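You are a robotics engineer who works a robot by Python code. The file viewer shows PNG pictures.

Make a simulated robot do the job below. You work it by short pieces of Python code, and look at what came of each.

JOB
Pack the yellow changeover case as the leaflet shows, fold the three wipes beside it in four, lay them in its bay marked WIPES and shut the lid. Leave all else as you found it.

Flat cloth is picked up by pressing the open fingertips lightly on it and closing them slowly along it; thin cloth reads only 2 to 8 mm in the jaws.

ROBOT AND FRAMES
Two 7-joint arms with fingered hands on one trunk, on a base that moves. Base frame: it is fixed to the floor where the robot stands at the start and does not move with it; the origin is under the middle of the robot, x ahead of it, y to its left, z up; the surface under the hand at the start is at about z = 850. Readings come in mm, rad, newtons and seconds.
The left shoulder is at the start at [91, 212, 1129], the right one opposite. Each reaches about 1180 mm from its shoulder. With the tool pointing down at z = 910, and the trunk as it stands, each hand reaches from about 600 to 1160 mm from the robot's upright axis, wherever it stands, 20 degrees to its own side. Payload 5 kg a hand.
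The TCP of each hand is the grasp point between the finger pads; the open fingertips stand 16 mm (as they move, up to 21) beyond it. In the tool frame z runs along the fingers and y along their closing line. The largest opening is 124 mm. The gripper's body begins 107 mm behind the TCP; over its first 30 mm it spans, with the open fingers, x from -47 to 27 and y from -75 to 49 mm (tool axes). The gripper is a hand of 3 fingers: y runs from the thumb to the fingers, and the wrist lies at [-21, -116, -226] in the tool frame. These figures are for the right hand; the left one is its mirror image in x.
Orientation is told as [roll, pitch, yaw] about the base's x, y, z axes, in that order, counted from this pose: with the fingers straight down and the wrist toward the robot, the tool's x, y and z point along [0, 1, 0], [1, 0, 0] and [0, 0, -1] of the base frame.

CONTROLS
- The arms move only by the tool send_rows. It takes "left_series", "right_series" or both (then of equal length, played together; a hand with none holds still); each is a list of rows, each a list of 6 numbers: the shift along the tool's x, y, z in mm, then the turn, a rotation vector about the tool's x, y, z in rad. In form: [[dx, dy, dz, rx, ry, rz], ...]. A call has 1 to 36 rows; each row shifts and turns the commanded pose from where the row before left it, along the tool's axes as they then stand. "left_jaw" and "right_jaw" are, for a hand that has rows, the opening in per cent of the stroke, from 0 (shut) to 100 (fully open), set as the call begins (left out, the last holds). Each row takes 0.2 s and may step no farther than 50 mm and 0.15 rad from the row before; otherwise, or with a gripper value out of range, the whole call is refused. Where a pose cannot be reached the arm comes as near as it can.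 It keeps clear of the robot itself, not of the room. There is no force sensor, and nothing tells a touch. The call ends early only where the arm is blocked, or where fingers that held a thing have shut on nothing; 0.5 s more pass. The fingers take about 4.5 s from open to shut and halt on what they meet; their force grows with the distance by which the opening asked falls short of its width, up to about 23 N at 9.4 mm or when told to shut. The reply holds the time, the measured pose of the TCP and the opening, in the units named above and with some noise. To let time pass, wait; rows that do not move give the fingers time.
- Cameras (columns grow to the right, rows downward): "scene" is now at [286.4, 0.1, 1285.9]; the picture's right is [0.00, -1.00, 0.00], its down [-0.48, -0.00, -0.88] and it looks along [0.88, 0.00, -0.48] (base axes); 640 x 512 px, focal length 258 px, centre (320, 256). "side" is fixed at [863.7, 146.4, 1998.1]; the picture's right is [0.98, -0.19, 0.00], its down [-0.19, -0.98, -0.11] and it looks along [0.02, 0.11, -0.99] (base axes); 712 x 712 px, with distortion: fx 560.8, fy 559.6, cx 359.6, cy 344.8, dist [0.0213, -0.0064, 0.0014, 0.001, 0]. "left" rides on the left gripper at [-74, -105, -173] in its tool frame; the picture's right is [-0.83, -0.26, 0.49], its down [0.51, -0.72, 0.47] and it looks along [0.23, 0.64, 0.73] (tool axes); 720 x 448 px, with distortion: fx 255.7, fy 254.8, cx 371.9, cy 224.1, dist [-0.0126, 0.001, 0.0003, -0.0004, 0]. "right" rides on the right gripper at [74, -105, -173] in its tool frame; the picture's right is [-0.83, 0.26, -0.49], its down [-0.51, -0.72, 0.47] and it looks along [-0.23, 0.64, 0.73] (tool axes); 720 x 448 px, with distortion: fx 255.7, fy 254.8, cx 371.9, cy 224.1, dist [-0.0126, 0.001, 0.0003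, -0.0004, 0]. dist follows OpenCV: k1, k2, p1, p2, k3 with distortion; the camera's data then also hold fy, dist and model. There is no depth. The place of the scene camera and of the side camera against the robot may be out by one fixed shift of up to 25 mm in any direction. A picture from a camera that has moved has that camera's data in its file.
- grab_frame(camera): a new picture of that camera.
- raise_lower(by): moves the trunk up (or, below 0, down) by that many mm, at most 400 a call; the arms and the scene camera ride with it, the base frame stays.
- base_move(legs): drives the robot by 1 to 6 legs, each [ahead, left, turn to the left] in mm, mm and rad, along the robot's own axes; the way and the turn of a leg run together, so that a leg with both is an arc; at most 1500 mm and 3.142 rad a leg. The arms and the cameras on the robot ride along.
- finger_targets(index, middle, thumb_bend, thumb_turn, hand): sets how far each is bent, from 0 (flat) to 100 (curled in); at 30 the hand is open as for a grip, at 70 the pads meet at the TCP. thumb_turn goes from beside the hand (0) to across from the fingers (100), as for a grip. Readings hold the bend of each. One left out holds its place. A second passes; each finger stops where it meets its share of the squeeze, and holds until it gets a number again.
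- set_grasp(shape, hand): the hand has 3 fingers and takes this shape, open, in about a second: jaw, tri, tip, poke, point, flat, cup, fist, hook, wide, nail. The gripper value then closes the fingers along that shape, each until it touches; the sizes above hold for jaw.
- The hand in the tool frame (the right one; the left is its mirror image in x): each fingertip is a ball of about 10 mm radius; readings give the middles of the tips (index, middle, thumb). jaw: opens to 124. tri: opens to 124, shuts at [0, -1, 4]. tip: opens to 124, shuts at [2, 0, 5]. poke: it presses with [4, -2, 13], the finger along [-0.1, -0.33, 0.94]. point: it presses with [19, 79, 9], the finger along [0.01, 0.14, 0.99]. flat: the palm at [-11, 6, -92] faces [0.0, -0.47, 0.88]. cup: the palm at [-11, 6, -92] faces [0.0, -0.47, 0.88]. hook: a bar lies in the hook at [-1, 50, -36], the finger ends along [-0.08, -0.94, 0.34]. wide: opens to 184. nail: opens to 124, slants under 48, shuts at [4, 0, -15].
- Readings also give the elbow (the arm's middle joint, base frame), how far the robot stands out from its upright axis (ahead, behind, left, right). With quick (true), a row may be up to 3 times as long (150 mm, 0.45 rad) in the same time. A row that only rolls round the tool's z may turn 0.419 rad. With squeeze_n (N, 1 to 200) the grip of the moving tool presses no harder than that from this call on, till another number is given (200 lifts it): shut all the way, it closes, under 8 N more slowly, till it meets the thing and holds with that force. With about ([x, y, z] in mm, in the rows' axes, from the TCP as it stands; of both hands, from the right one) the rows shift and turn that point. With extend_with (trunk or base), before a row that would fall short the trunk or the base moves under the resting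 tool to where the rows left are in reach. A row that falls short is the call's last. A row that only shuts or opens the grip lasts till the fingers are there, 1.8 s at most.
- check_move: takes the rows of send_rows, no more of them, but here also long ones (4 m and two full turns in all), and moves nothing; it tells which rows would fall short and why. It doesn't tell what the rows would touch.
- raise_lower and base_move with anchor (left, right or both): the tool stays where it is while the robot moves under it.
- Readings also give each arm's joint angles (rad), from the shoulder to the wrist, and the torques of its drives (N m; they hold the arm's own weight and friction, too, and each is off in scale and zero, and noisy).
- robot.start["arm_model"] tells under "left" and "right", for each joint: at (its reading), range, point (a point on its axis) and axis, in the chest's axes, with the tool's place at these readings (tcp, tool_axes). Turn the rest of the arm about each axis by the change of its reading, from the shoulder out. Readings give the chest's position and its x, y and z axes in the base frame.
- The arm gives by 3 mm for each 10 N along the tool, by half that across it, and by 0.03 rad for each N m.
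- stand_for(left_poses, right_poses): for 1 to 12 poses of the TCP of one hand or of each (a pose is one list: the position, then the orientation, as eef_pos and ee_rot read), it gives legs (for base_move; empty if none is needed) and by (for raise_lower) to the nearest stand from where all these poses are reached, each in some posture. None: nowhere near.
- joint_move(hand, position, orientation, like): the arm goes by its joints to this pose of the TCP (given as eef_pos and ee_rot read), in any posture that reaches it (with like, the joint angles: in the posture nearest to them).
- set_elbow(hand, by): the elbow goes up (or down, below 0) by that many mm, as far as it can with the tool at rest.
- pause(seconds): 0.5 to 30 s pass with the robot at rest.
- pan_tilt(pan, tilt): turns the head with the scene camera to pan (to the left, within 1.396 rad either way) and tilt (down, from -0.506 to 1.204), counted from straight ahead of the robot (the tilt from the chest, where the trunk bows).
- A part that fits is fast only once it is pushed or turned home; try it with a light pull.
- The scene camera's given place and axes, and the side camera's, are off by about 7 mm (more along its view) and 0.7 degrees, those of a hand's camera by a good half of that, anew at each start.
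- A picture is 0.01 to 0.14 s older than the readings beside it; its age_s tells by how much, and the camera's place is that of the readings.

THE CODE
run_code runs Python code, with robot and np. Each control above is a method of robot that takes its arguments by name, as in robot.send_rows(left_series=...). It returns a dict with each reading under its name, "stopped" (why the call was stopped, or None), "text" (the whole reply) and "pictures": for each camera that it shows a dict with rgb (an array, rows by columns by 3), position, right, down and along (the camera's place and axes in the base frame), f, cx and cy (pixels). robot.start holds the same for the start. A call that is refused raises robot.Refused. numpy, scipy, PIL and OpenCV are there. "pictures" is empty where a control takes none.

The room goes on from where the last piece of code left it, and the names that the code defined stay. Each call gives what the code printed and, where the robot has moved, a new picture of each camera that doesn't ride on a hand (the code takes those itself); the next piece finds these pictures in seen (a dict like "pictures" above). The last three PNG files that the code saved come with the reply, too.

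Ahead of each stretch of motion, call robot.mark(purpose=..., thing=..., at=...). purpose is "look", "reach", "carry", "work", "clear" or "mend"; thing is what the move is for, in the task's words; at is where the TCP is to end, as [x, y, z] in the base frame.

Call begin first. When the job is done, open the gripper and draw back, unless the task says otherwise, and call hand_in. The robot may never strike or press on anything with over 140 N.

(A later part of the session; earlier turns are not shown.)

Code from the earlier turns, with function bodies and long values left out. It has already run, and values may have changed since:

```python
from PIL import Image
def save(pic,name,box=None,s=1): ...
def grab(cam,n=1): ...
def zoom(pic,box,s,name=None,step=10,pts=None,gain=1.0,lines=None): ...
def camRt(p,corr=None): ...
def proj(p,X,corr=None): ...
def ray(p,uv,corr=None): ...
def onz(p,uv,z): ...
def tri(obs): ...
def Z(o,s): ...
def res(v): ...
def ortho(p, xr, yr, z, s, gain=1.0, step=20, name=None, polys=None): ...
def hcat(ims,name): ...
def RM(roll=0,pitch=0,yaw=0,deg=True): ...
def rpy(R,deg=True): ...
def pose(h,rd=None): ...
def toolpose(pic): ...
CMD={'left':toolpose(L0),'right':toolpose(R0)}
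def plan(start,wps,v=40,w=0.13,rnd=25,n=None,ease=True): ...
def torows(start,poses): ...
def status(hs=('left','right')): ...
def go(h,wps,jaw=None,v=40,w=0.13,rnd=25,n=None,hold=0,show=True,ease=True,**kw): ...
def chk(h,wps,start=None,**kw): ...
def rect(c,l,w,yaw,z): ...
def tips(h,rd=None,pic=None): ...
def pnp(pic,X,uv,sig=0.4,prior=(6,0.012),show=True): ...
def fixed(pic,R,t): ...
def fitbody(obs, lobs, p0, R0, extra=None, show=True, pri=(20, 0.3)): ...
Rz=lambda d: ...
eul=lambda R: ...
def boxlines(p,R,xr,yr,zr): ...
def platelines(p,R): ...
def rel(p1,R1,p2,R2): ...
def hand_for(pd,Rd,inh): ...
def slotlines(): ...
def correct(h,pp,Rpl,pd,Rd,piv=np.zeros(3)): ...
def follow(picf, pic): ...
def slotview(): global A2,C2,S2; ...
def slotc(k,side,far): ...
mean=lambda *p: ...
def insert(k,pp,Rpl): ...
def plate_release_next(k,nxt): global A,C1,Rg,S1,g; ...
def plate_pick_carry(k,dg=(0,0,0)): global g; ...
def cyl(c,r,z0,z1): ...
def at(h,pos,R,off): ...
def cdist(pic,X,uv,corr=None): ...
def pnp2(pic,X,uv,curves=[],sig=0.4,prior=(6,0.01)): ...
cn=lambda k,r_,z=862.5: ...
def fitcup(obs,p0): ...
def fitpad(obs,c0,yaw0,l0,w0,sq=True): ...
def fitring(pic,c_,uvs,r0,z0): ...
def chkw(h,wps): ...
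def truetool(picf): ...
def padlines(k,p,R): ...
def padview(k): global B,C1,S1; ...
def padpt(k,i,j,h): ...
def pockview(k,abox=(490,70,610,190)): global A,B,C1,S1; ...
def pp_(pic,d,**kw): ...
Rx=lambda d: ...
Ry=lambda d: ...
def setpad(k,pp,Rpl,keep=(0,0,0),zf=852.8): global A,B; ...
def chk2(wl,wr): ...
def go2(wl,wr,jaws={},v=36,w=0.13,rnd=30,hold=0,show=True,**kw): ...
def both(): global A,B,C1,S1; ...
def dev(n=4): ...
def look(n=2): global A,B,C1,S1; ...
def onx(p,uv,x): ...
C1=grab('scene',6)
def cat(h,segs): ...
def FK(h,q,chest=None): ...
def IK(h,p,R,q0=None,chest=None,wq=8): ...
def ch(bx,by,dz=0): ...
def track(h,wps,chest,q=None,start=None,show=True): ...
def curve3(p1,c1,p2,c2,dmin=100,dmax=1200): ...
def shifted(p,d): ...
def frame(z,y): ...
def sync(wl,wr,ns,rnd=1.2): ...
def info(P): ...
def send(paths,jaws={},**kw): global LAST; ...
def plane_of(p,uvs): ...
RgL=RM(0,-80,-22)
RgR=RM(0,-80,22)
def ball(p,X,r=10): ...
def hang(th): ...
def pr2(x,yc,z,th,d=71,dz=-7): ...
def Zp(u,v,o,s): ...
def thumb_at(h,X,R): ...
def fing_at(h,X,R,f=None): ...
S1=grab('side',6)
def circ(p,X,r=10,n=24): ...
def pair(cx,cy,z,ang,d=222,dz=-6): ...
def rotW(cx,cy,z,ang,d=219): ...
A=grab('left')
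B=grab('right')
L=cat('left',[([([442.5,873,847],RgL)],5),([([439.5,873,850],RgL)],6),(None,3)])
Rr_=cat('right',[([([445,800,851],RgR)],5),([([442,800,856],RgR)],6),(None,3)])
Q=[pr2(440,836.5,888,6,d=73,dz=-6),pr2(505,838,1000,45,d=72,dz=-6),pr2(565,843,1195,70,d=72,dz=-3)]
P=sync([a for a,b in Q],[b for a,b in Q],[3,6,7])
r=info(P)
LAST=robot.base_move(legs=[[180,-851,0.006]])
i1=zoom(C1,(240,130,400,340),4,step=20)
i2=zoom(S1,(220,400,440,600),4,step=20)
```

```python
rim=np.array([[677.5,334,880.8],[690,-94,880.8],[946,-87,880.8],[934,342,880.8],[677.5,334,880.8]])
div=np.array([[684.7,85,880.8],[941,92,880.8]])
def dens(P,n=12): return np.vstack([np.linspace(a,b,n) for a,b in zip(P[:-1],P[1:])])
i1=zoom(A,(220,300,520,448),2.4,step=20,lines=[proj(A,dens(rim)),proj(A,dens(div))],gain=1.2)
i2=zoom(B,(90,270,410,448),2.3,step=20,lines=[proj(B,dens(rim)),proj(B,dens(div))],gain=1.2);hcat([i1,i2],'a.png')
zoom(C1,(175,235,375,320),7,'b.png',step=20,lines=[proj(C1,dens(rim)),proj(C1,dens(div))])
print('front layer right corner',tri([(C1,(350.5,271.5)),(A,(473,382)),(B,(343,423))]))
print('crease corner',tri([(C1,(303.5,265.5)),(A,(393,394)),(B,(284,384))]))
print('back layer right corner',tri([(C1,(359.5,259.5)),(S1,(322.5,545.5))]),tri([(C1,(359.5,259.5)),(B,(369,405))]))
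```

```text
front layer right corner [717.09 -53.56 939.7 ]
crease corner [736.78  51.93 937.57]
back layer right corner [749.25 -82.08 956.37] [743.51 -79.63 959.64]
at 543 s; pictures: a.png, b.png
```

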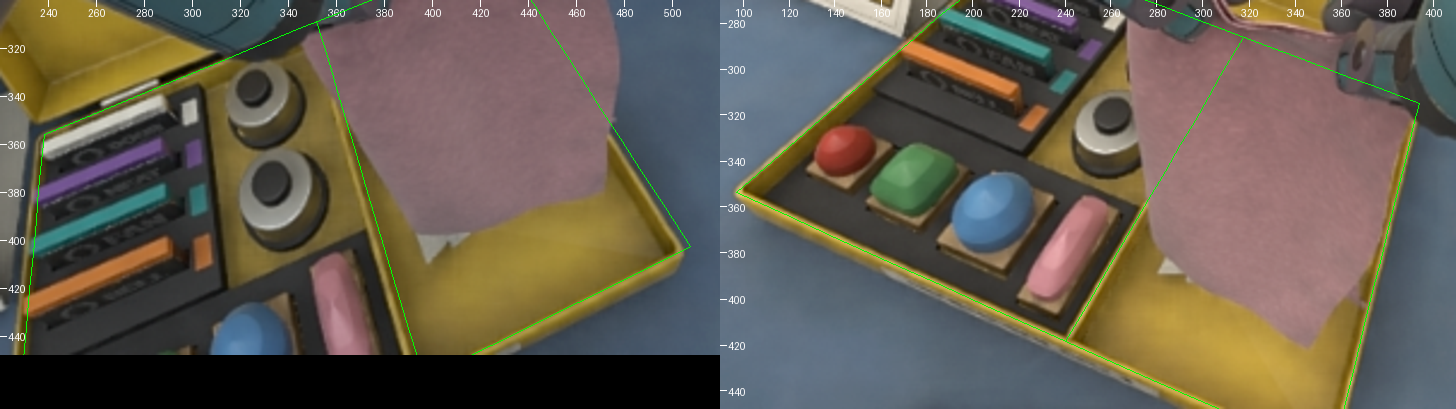

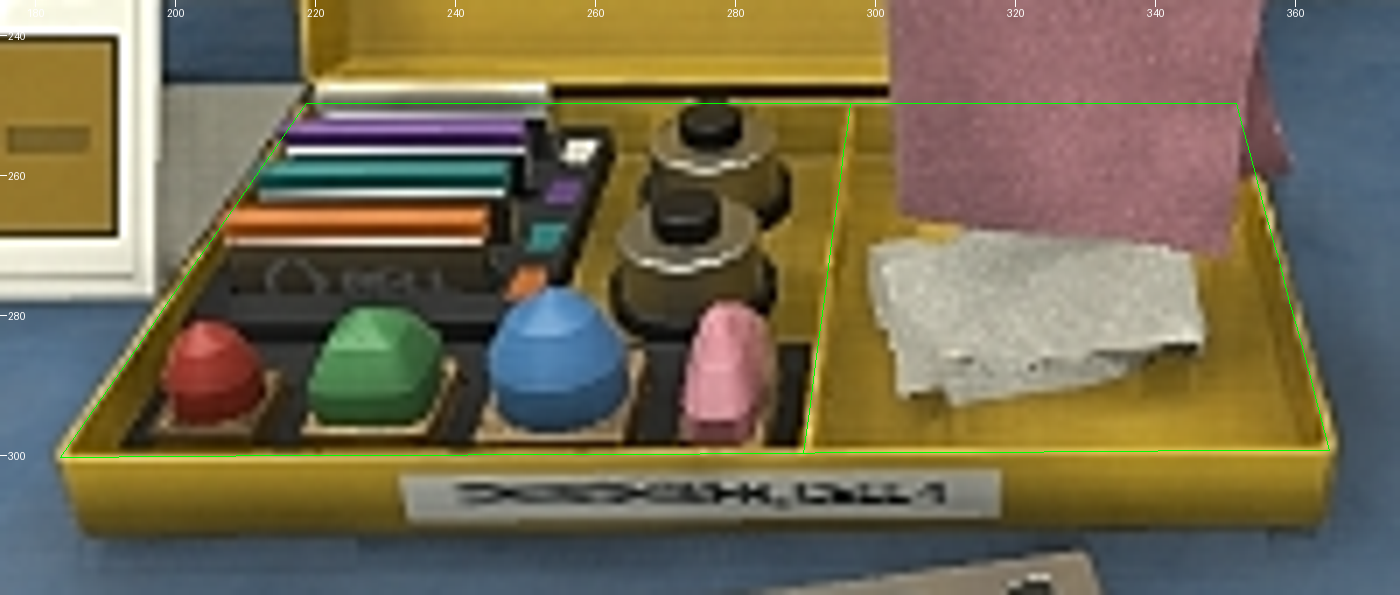

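```python
robot.mark(purpose='work',thing='pink wipe, second fold, into the WIPES bay',at=[926,9,1003])
Q=[pr2(790,12,1152,68,d=71,dz=-3),pr2(812,12,1124,68,d=71,dz=-3),pr2(926,9,1003,66,d=71,dz=-3)]
wl=[a for a,b in Q];wr=[b for a,b in Q]
P=sync(wl,wr,[3,2,8]);r=info(P);track('left',wl,None);track('right',wr,None)
if 'every row' in r['text']:
    send(P);status()
    look(2)
    i1=ortho(A,(680,960),(-110,120),866,3);i2=ortho(B,(680,960),(-110,120),866,3);hcat([i1,i2],'a.png')
    i1=zoom(C1,(280,200,375,310),7.6,step=0);i2=ortho(S1,(680,960),(-110,120),862,3);hcat([i1,i2],'c.png')
    hcat([Image.fromarray(A['rgb']),Image.fromarray(B['rgb'])],'b.png')
```

```text
left 16 max step 20.8 mm 0.011 rad
right 16 max step 20.8 mm 0.010 rad
dist [70, 70, 70, 70, 71, 71, 71, 71, 71, 71, 71, 71, 71, 71, 71, 71]
every row is in reach
left [ 790.   48. 1149.] err 0.0 q [1.74, 0.27, -0.43, 1.73, 0.67, -1.67, 0.71] elbow [455. 344. 964.] wrist [ 640.  158. 1322.]
left [ 812.   48. 1121.] err 0.0 q [1.71, 0.27, -0.44, 1.68, 0.65, -1.61, 0.68] elbow [450. 343. 951.] wrist [ 662.  158. 1294.]
left [ 926.   44. 1000.] err 0.0 q [1.64, 0.23, -0.49, 1.38, 0.59, -1.27, 0.52] elbow [441. 321. 920.] wrist [ 770.  155. 1167.]
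right [ 790.  -24. 1152.] err 0.0 q [2.56, 0.73, -1.69, 1.73, 1.3, -0.91, 1.21] elbow [ 377. -487. 1272.] wrist [ 639. -134. 1325.]
right [ 812.  -24. 1124.] err 0.0 q [2.52, 0.71, -1.71, 1.69, 1.27, -0.87, 1.2] elbow [ 387. -480. 1258.] wrist [ 661. -134. 1297.]
right [ 926.  -26. 1003.] err 0.0 q [2.34, 0.59, -1.76, 1.4, 1.19, -0.65, 1.1] elbow [ 437. -429. 1193.] wrist [ 770. -137. 1170.]
left pos [ 926.1   44.6 1000.4] rpy [-20.68 -14.61  -3.9 ] cmd [ 926.    44.5 1000. ] [-20.72 -14.68  -3.86] open 0.0 tips [[-11.0, 4.7, 4.9], [15.1, 2.0, 3.1], [0.1, -11.4, 3.1]] elbow [441.0, 317.9, 920.1]
right pos [ 925.7  -26.6 1002.7] rpy [ 20.8  -14.5    4.01] cmd [ 926.   -26.5 1003. ] [ 20.72 -14.68   3.86] open 0.0 tips [[11.3, 3.2, 4.3], [-15.4, 4.1, 4.6], [-0.9, -10.5, 4.3]] elbow [438.1, -430.1, 1191.1]
t 546.2 stopped None chest [4.5, 13.9, 1139.3]
at 546 s; pictures: scene, side, a.png, c.png, b.png
```

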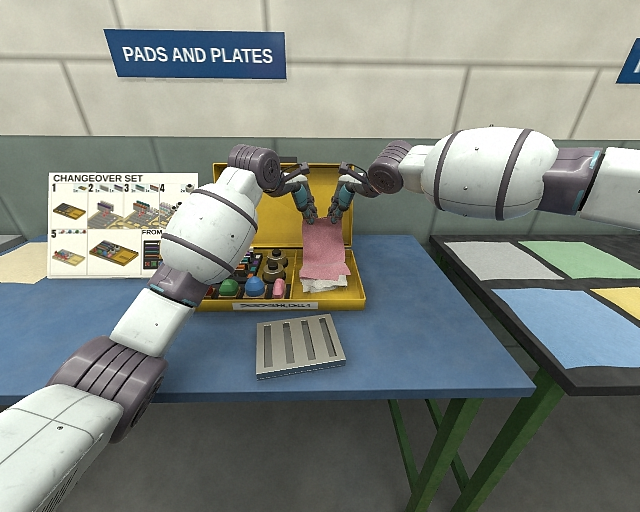

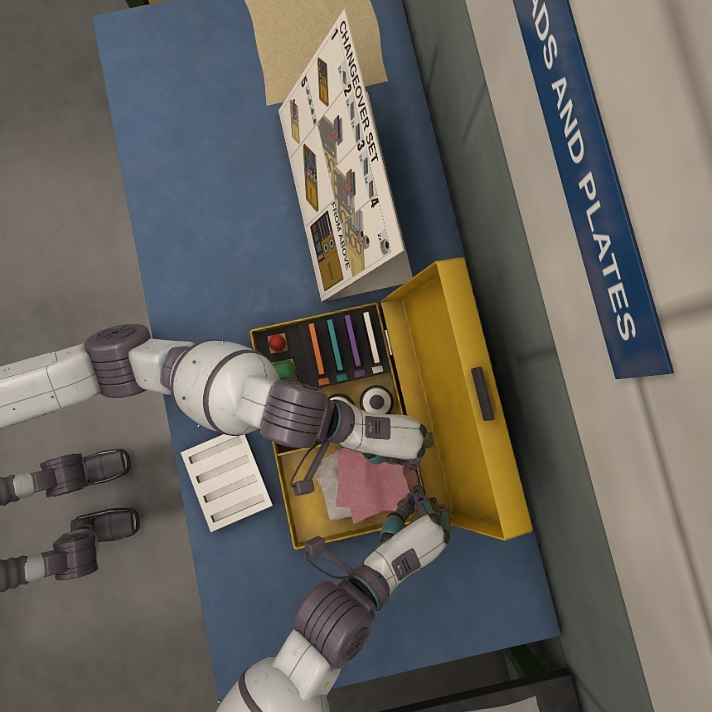

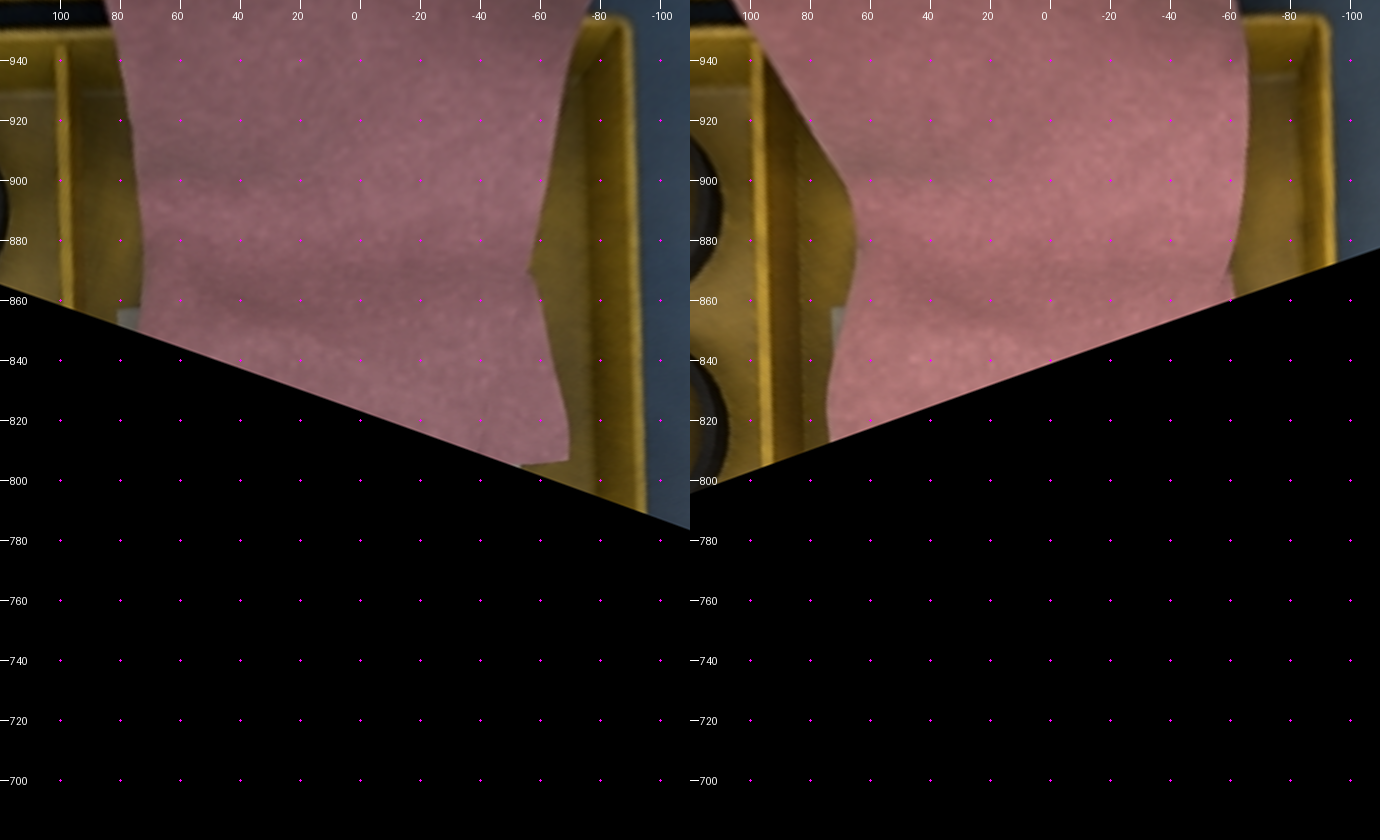

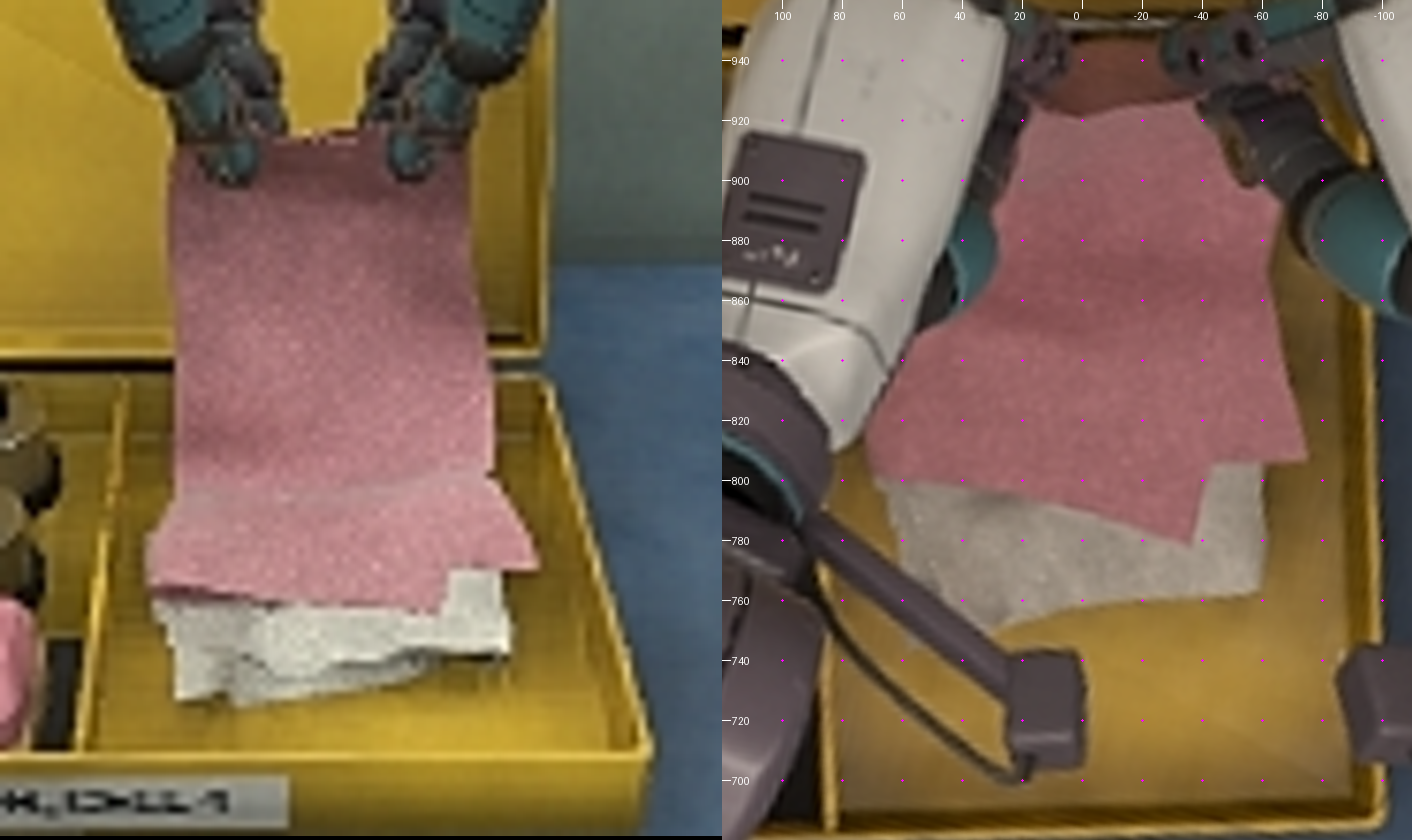

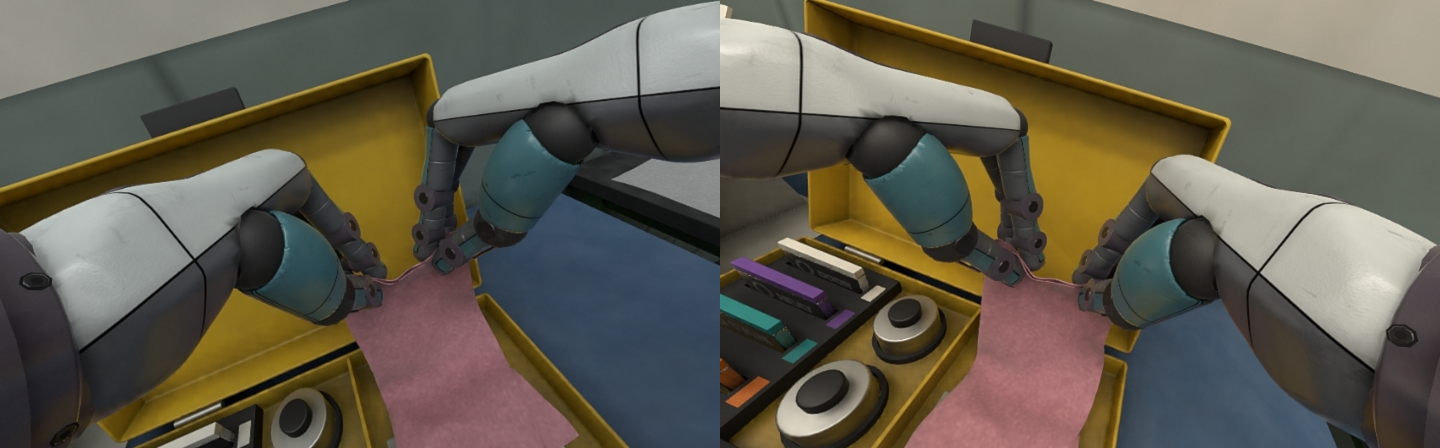

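```python
robot.mark(purpose='work',thing='pink wipe, second fold, into the WIPES bay',at=[812,8,903])
Q=[pr2(876,9,960,62,d=71,dz=-3),pr2(812,8,904,55,d=71,dz=-3)]
wl=[a for a,b in Q];wr=[b for a,b in Q]
P=sync(wl,wr,[4,5]);r=info(P)
if 'every row' in r['text']:
    send(P);status();print(dev(2))
    look(2)
    hcat([zoom(A,(280,150,560,400),2.6,step=0),zoom(B,(180,150,460,400),2.6,step=0)],'a.png')
    i1=zoom(C1,(280,220,375,310),8,step=0);i2=ortho(S1,(680,960),(-110,120),870,3);hcat([i1,i2],'c.png')
```

```text
left 12 max step 16.2 mm 0.023 rad
right 12 max step 16.2 mm 0.023 rad
dist [71, 71, 71, 71, 71, 71, 71, 71, 71, 71, 71, 71]
every row is in reach
STOPPED stopped in row 8 (left hand): the arm was blocked; the commanded pose is now the measured one
left pos [873.2  43.5 958.8] rpy [-20.23 -19.6   -3.9 ] cmd [873.47  43.53 958.47] [-20.19 -19.56  -4.02] open 0.0 tips [[-11.0, 4.7, 4.9], [15.1, 2.0, 3.1], [0.1, -11.4, 3.1]] elbow [396.1, 345.7, 856.9]
right pos [872.3 -26.4 958.8] rpy [ 20.51 -19.31   3.61] cmd [872.65 -26.16 958.78] [ 20.61 -19.25   3.58] open 0.0 tips [[11.3, 3.2, 4.3], [-15.4, 4.1, 4.6], [-0.9, -10.5, 4.3]] elbow [416.1, -470.8, 1157.0]
t 548.2 stopped stopped in row 8 (left hand): the arm was blocked; the commanded pose is now the measured one chest [3.6, 13.7, 1139.5]
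{'left': array([-0.,  0., -0.]), 'right': array([ 0., -0.,  0.])}
at 548 s; pictures: scene, side, a.png, c.png
```

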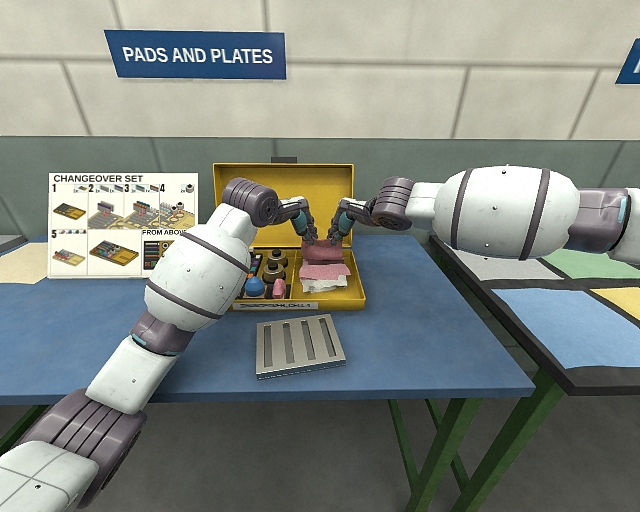

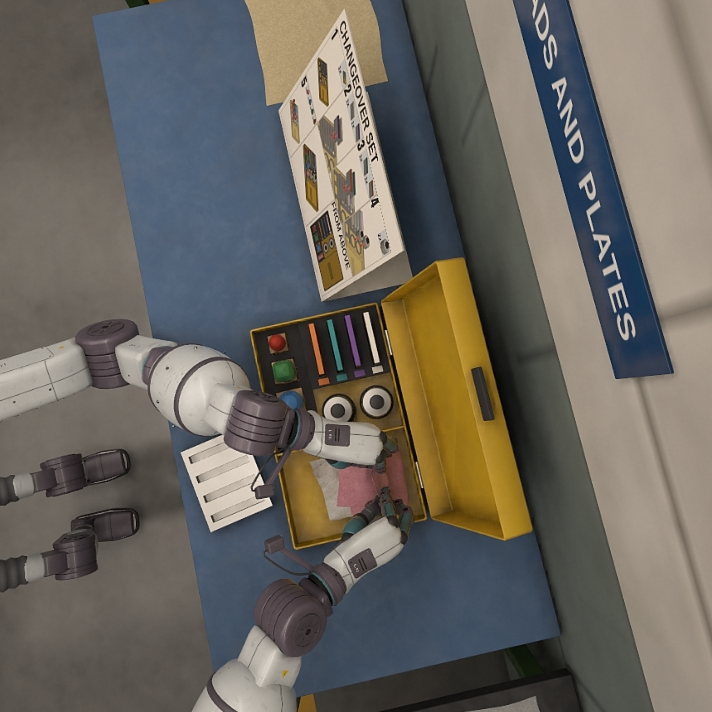

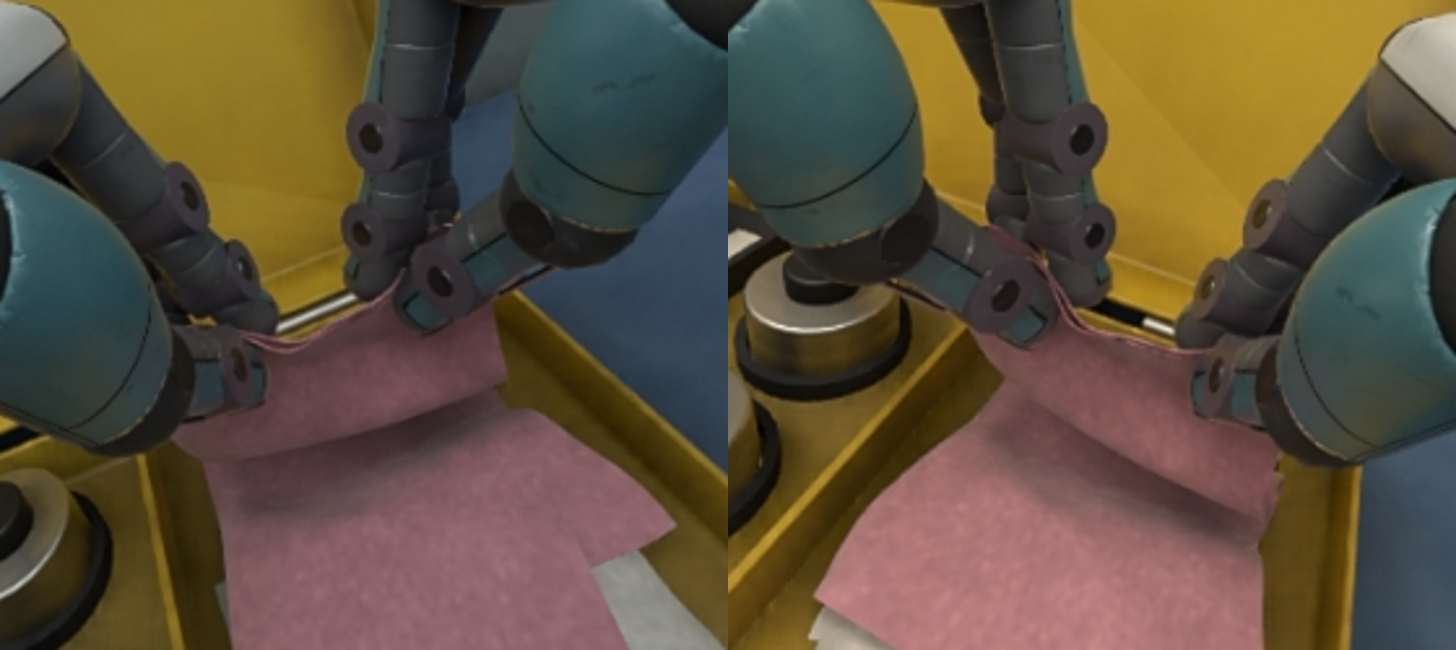

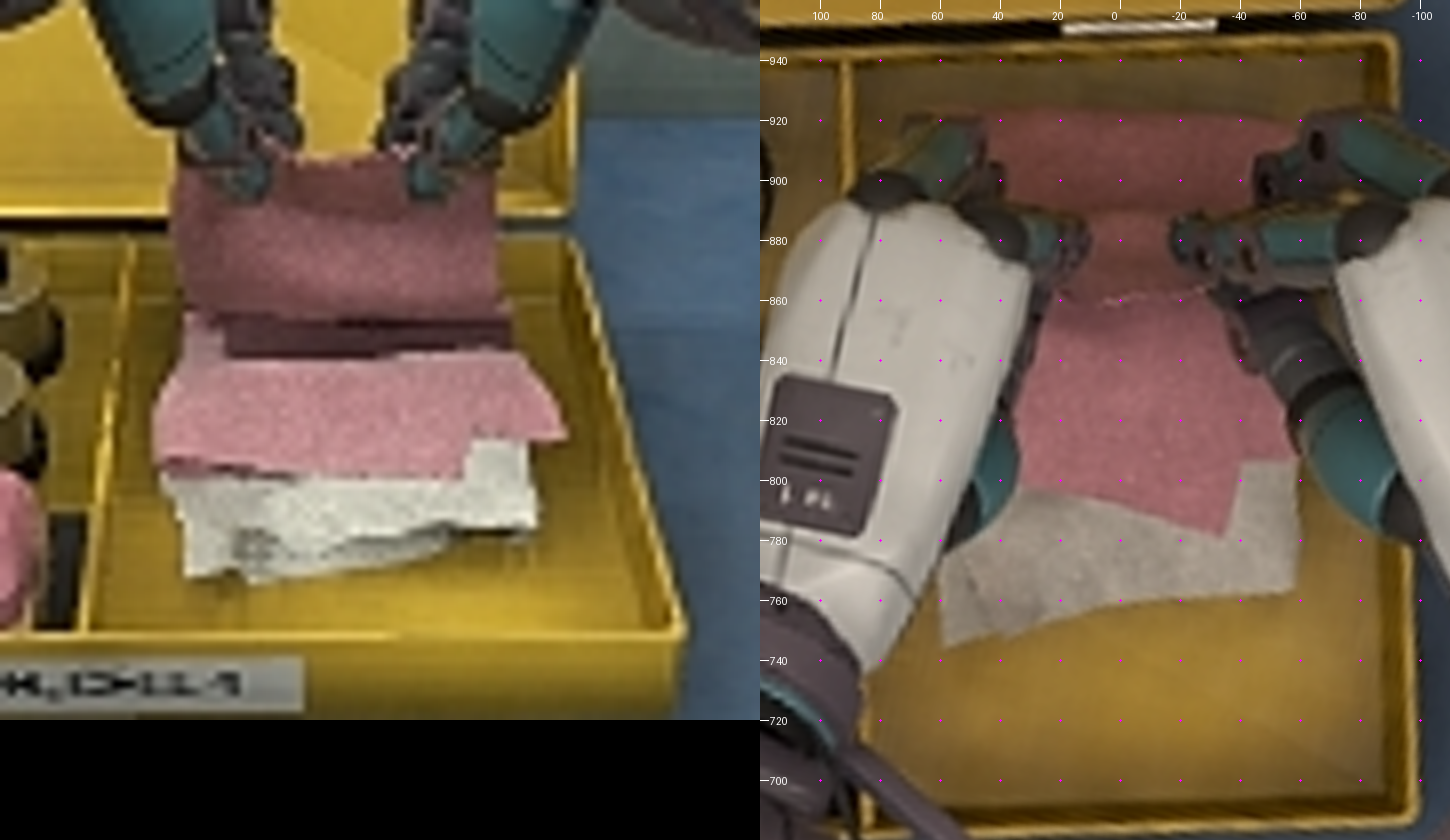

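```python
robot.mark(purpose='mend',thing='pink wipe, left elbow clear of the table',at=CMD['left'][0].tolist())
LAST=robot.set_elbow(hand='left',by=220)
print(LAST['text'][:300]); 
for h in ('left','right'): CMD[h]=toolpose(grab(h,3))
status()
Q=[pr2(812,8,904,55,d=71,dz=-3)]
track('left',[a for a,b in Q],None);track('right',[b for a,b in Q],None)
look(2)
i1=zoom(C1,(280,220,375,310),8,step=0);i2=ortho(S1,(680,960),(-110,120),870,3);hcat([i1,i2],'c.png')
```

```text
time_s: 550.5
left_eef_pos: [873.7, 43.8, 958.7]
left_ee_rot: [-0.354, -0.342, -0.065]
left_opening: 0.0
left_shape: jaw
left_bend: [70.0, 72.0, 70.0, 100.0]
left_fingertips: [[-11.0, 4.7, 4.9], [15.1, 2.0, 3.1], [0.1, -11.4, 3.1]]
left_joint angles: [1.991, 0.644, -1.358, 1.618, 0.775, -0.833, 1.17
left pos [873.7  43.8 958.7] rpy [-20.28 -19.6   -3.72] cmd [873.78  43.81 958.08] [-20.22 -19.6   -3.74] open 0.0 tips [[-11.0, 4.7, 4.9], [15.1, 2.0, 3.1], [0.1, -11.4, 3.1]] elbow [416.0, 488.2, 1067.1]
right pos [873.1 -26.1 958.5] rpy [ 20.51 -19.19   3.61] cmd [873.24 -26.18 958.25] [ 20.57 -19.2    3.62] open 0.0 tips [[11.3, 3.2, 4.3], [-15.4, 4.1, 4.6], [-0.9, -10.5, 4.3]] elbow [415.9, -471.1, 1157.9]
t 550.5 stopped None chest [4.6, 14.0, 1140.2]
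left [812.  44. 901.] err 0.0 q [1.82, 0.73, -1.33, 1.83, 0.45, -0.83, 1.36] elbow [ 379.  521. 1010.] wrist [ 627.  154. 1035.]
right [812. -28. 904.] err 0.0 q [2.08, 0.78, -1.65, 1.85, 0.41, -0.74, 1.61] elbow [ 388. -507. 1095.] wrist [ 626. -138. 1038.]
at 551 s; pictures: scene, side, c.png
```

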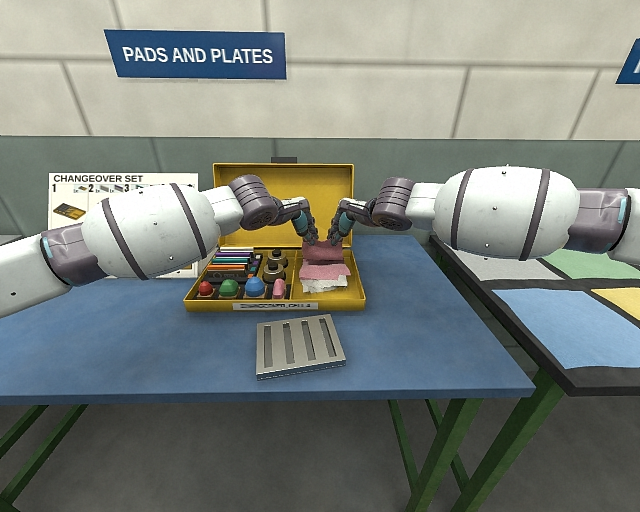

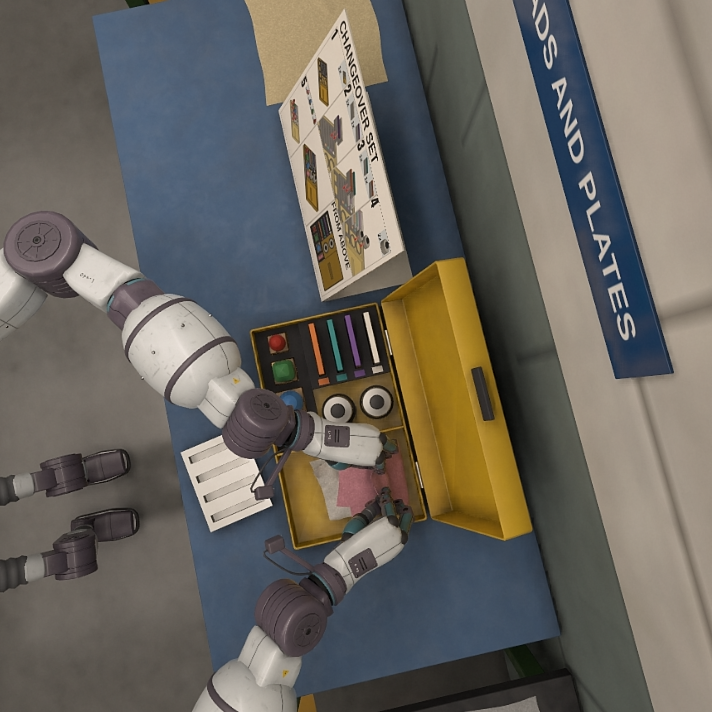

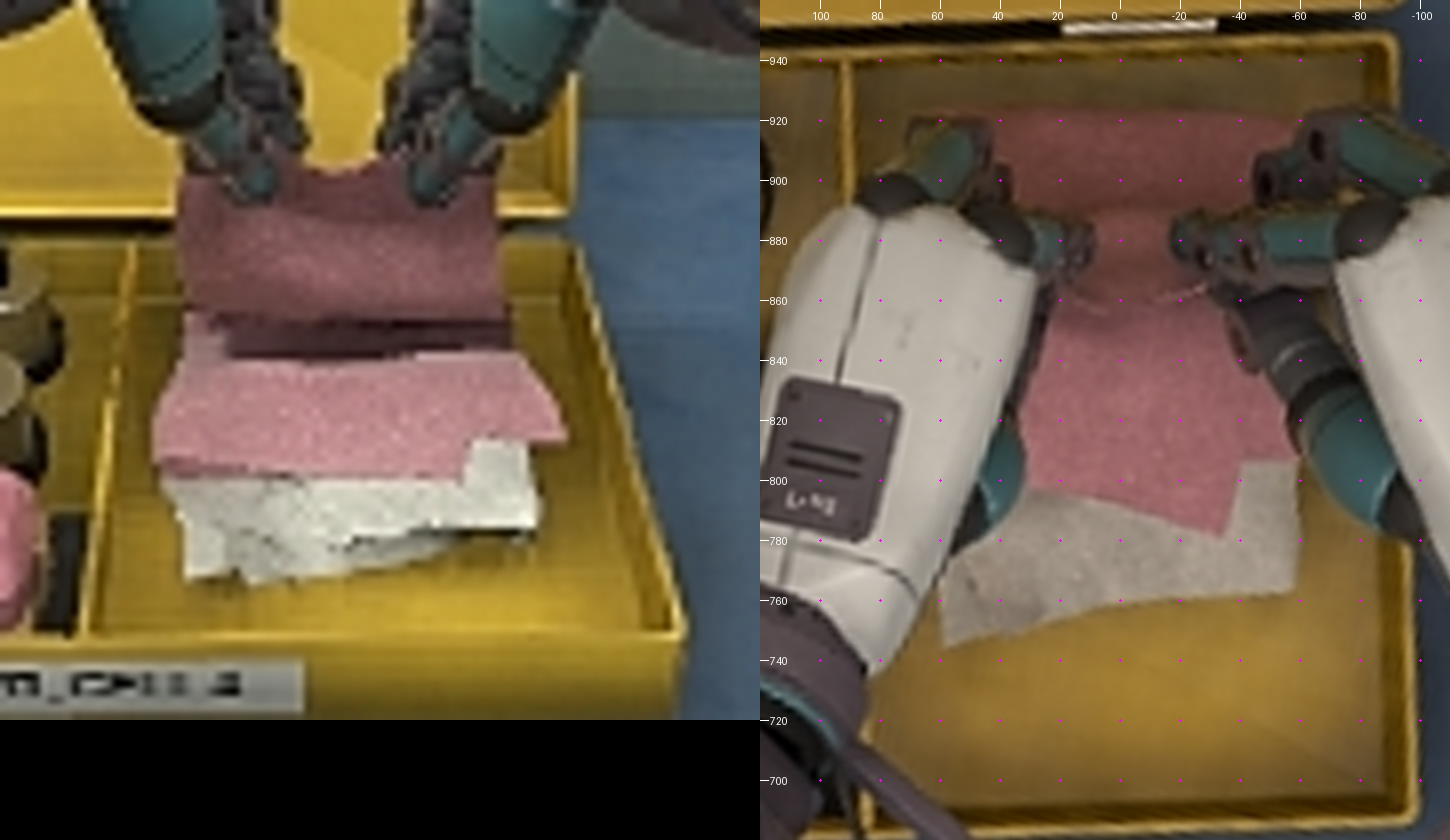

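```python
robot.mark(purpose='work',thing='pink wipe, second fold, into the WIPES bay',at=[812,6,903])
Q=[pr2(842,8,936,58,d=72,dz=0),pr2(812,6,904,55,d=72,dz=0)]
wl=[a for a,b in Q];wr=[b for a,b in Q]
P=sync(wl,wr,[3,3],rnd=1.0);r=info(P)
if 'every row' in r['text']:
    send(P);status();print(dev(2))
    look(2)
    hcat([zoom(A,(280,150,560,400),2.6,step=0),zoom(B,(180,150,460,400),2.6,step=0)],'a.png')
    i1=zoom(C1,(280,220,375,310),8,step=0);i2=ortho(S1,(680,960),(-110,120),870,3);hcat([i1,i2],'c.png')
```

```text
left 8 max step 14.4 mm 0.018 rad
right 8 max step 14.4 mm 0.020 rad
dist [70, 70, 71, 71, 71, 71, 72, 72]
every row is in reach
left pos [812.5  42.  904.6] rpy [-20.11 -25.5   -4.3 ] cmd [812.  42. 904.] [-19.9  -25.66  -4.14] open 0.0 tips [[-11.0, 4.7, 4.9], [15.1, 2.0, 3.1], [0.1, -11.4, 3.1]] elbow [381.0, 521.1, 1017.9]
right pos [811.7 -30.1 904.3] rpy [ 20.   -25.38   4.01] cmd [812. -30. 904.] [ 19.9  -25.66   4.14] open 0.0 tips [[11.3, 3.2, 4.3], [-15.4, 4.1, 4.6], [-0.9, -10.5, 4.3]] elbow [387.1, -508.1, 1098.9]
t 552.6 stopped None chest [4.2, 14.0, 1139.6]
{'left': array([ 0.44,  0.23, -0.01]), 'right': array([-0.18,  0.22,  0.08])}
at 553 s; pictures: scene, side, a.png, c.png
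```

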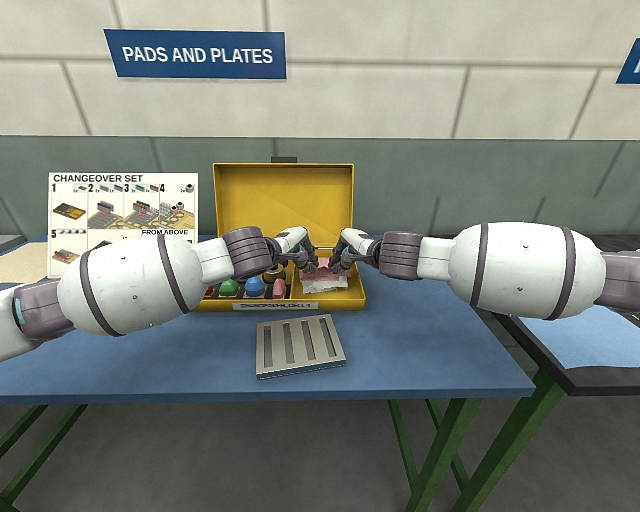

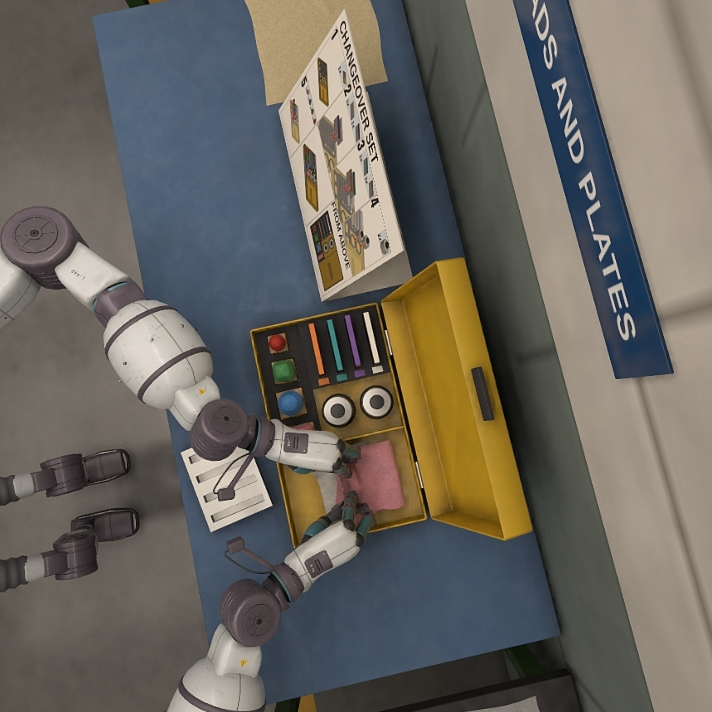

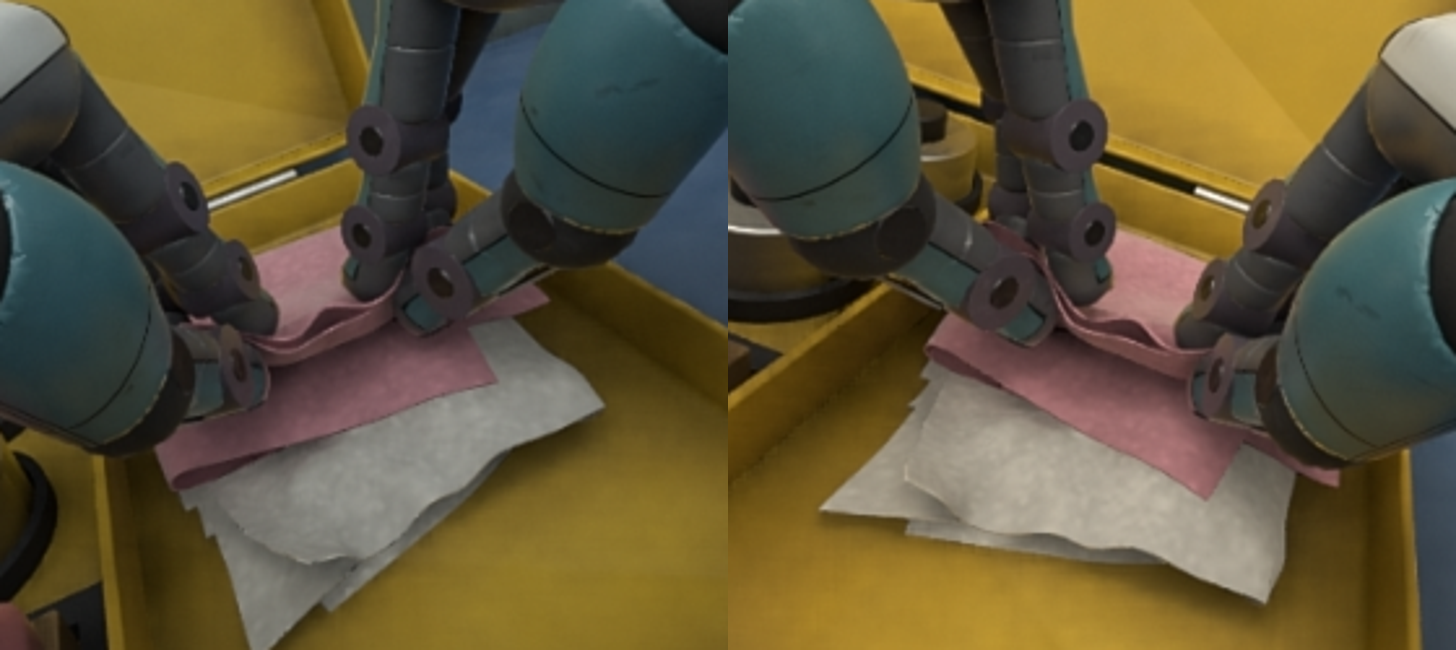

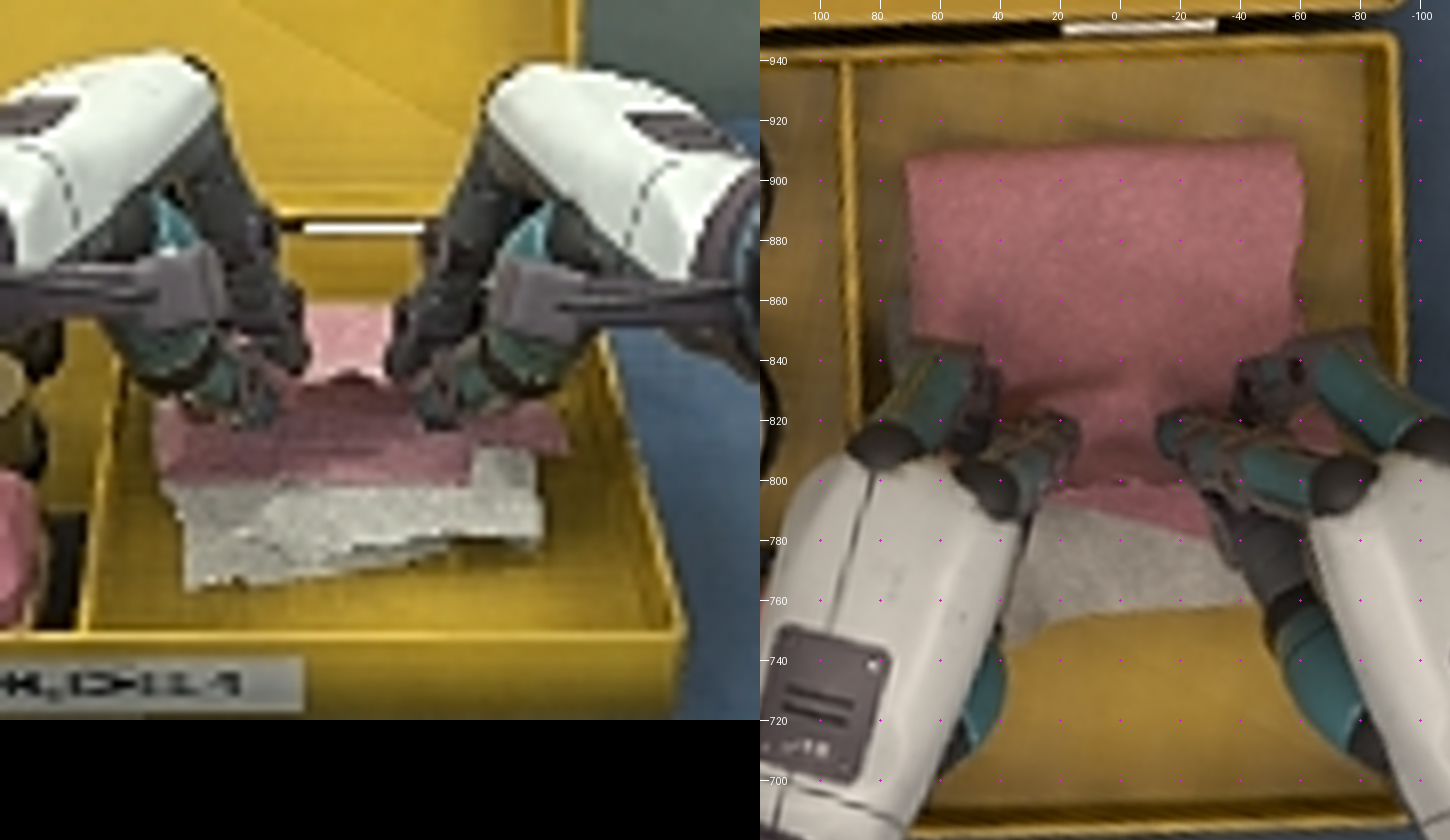

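```python
robot.mark(purpose='clear',thing='pink wipe',at=[700,5,1030])
a1,b1=pr2(788,6,910,55,d=74,dz=0);a2,b2=pr2(760,6,960,55,d=110,dz=0);a3,b3=pr2(700,6,1030,50,d=200,dz=0)
P=sync([a1,a2,a3],[b1,b2,b3],[3,3,4])
for h in P: P[h]=[CMD[h]]*4+P[h]
r=info(P)
if 'every row' in r['text']:
    send(P,{'left':20,'right':20});status()
    look(3)
    i1=zoom(C1,(280,220,375,310),8,step=0);i2=ortho(S1,(680,960),(-110,120),872,3);hcat([i1,i2],'c.png')
    hcat([zoom(A,(330,150,560,400),3.1,step=0),zoom(B,(180,150,410,400),3.1,step=0)],'a.png')
```

```text
left 17 max step 24.3 mm 0.021 rad
right 17 max step 24.3 mm 0.021 rad
dist [72, 72, 72, 72, 72, 72, 73, 75, 81, 92, 105, 121, 141, 162, 182, 195, 200]
every row is in reach
left pos [ 699.9  107.1 1030.6] rpy [-19.82 -30.48  -4.41] cmd [ 700.  106. 1030.] [-19.48 -30.64  -4.34] open 24.9 tips [[-8.7, 21.9, 5.2], [15.2, 21.6, 5.2], [-0.2, -24.3, 3.8]] elbow [305.1, 607.1, 1071.9]
right pos [ 699.8  -94.1 1030.8] rpy [ 19.42 -30.48   4.41] cmd [ 700.  -94. 1030.] [ 19.48 -30.64   4.34] open 25.5 tips [[9.5, 21.7, 5.4], [-14.8, 21.5, 5.0], [-0.3, -22.8, 2.7]] elbow [292.0, -594.0, 1151.1]
t 557.1 stopped None chest [4.5, 13.9, 1138.6]
at 557 s; pictures: scene, side, c.png, a.png
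```

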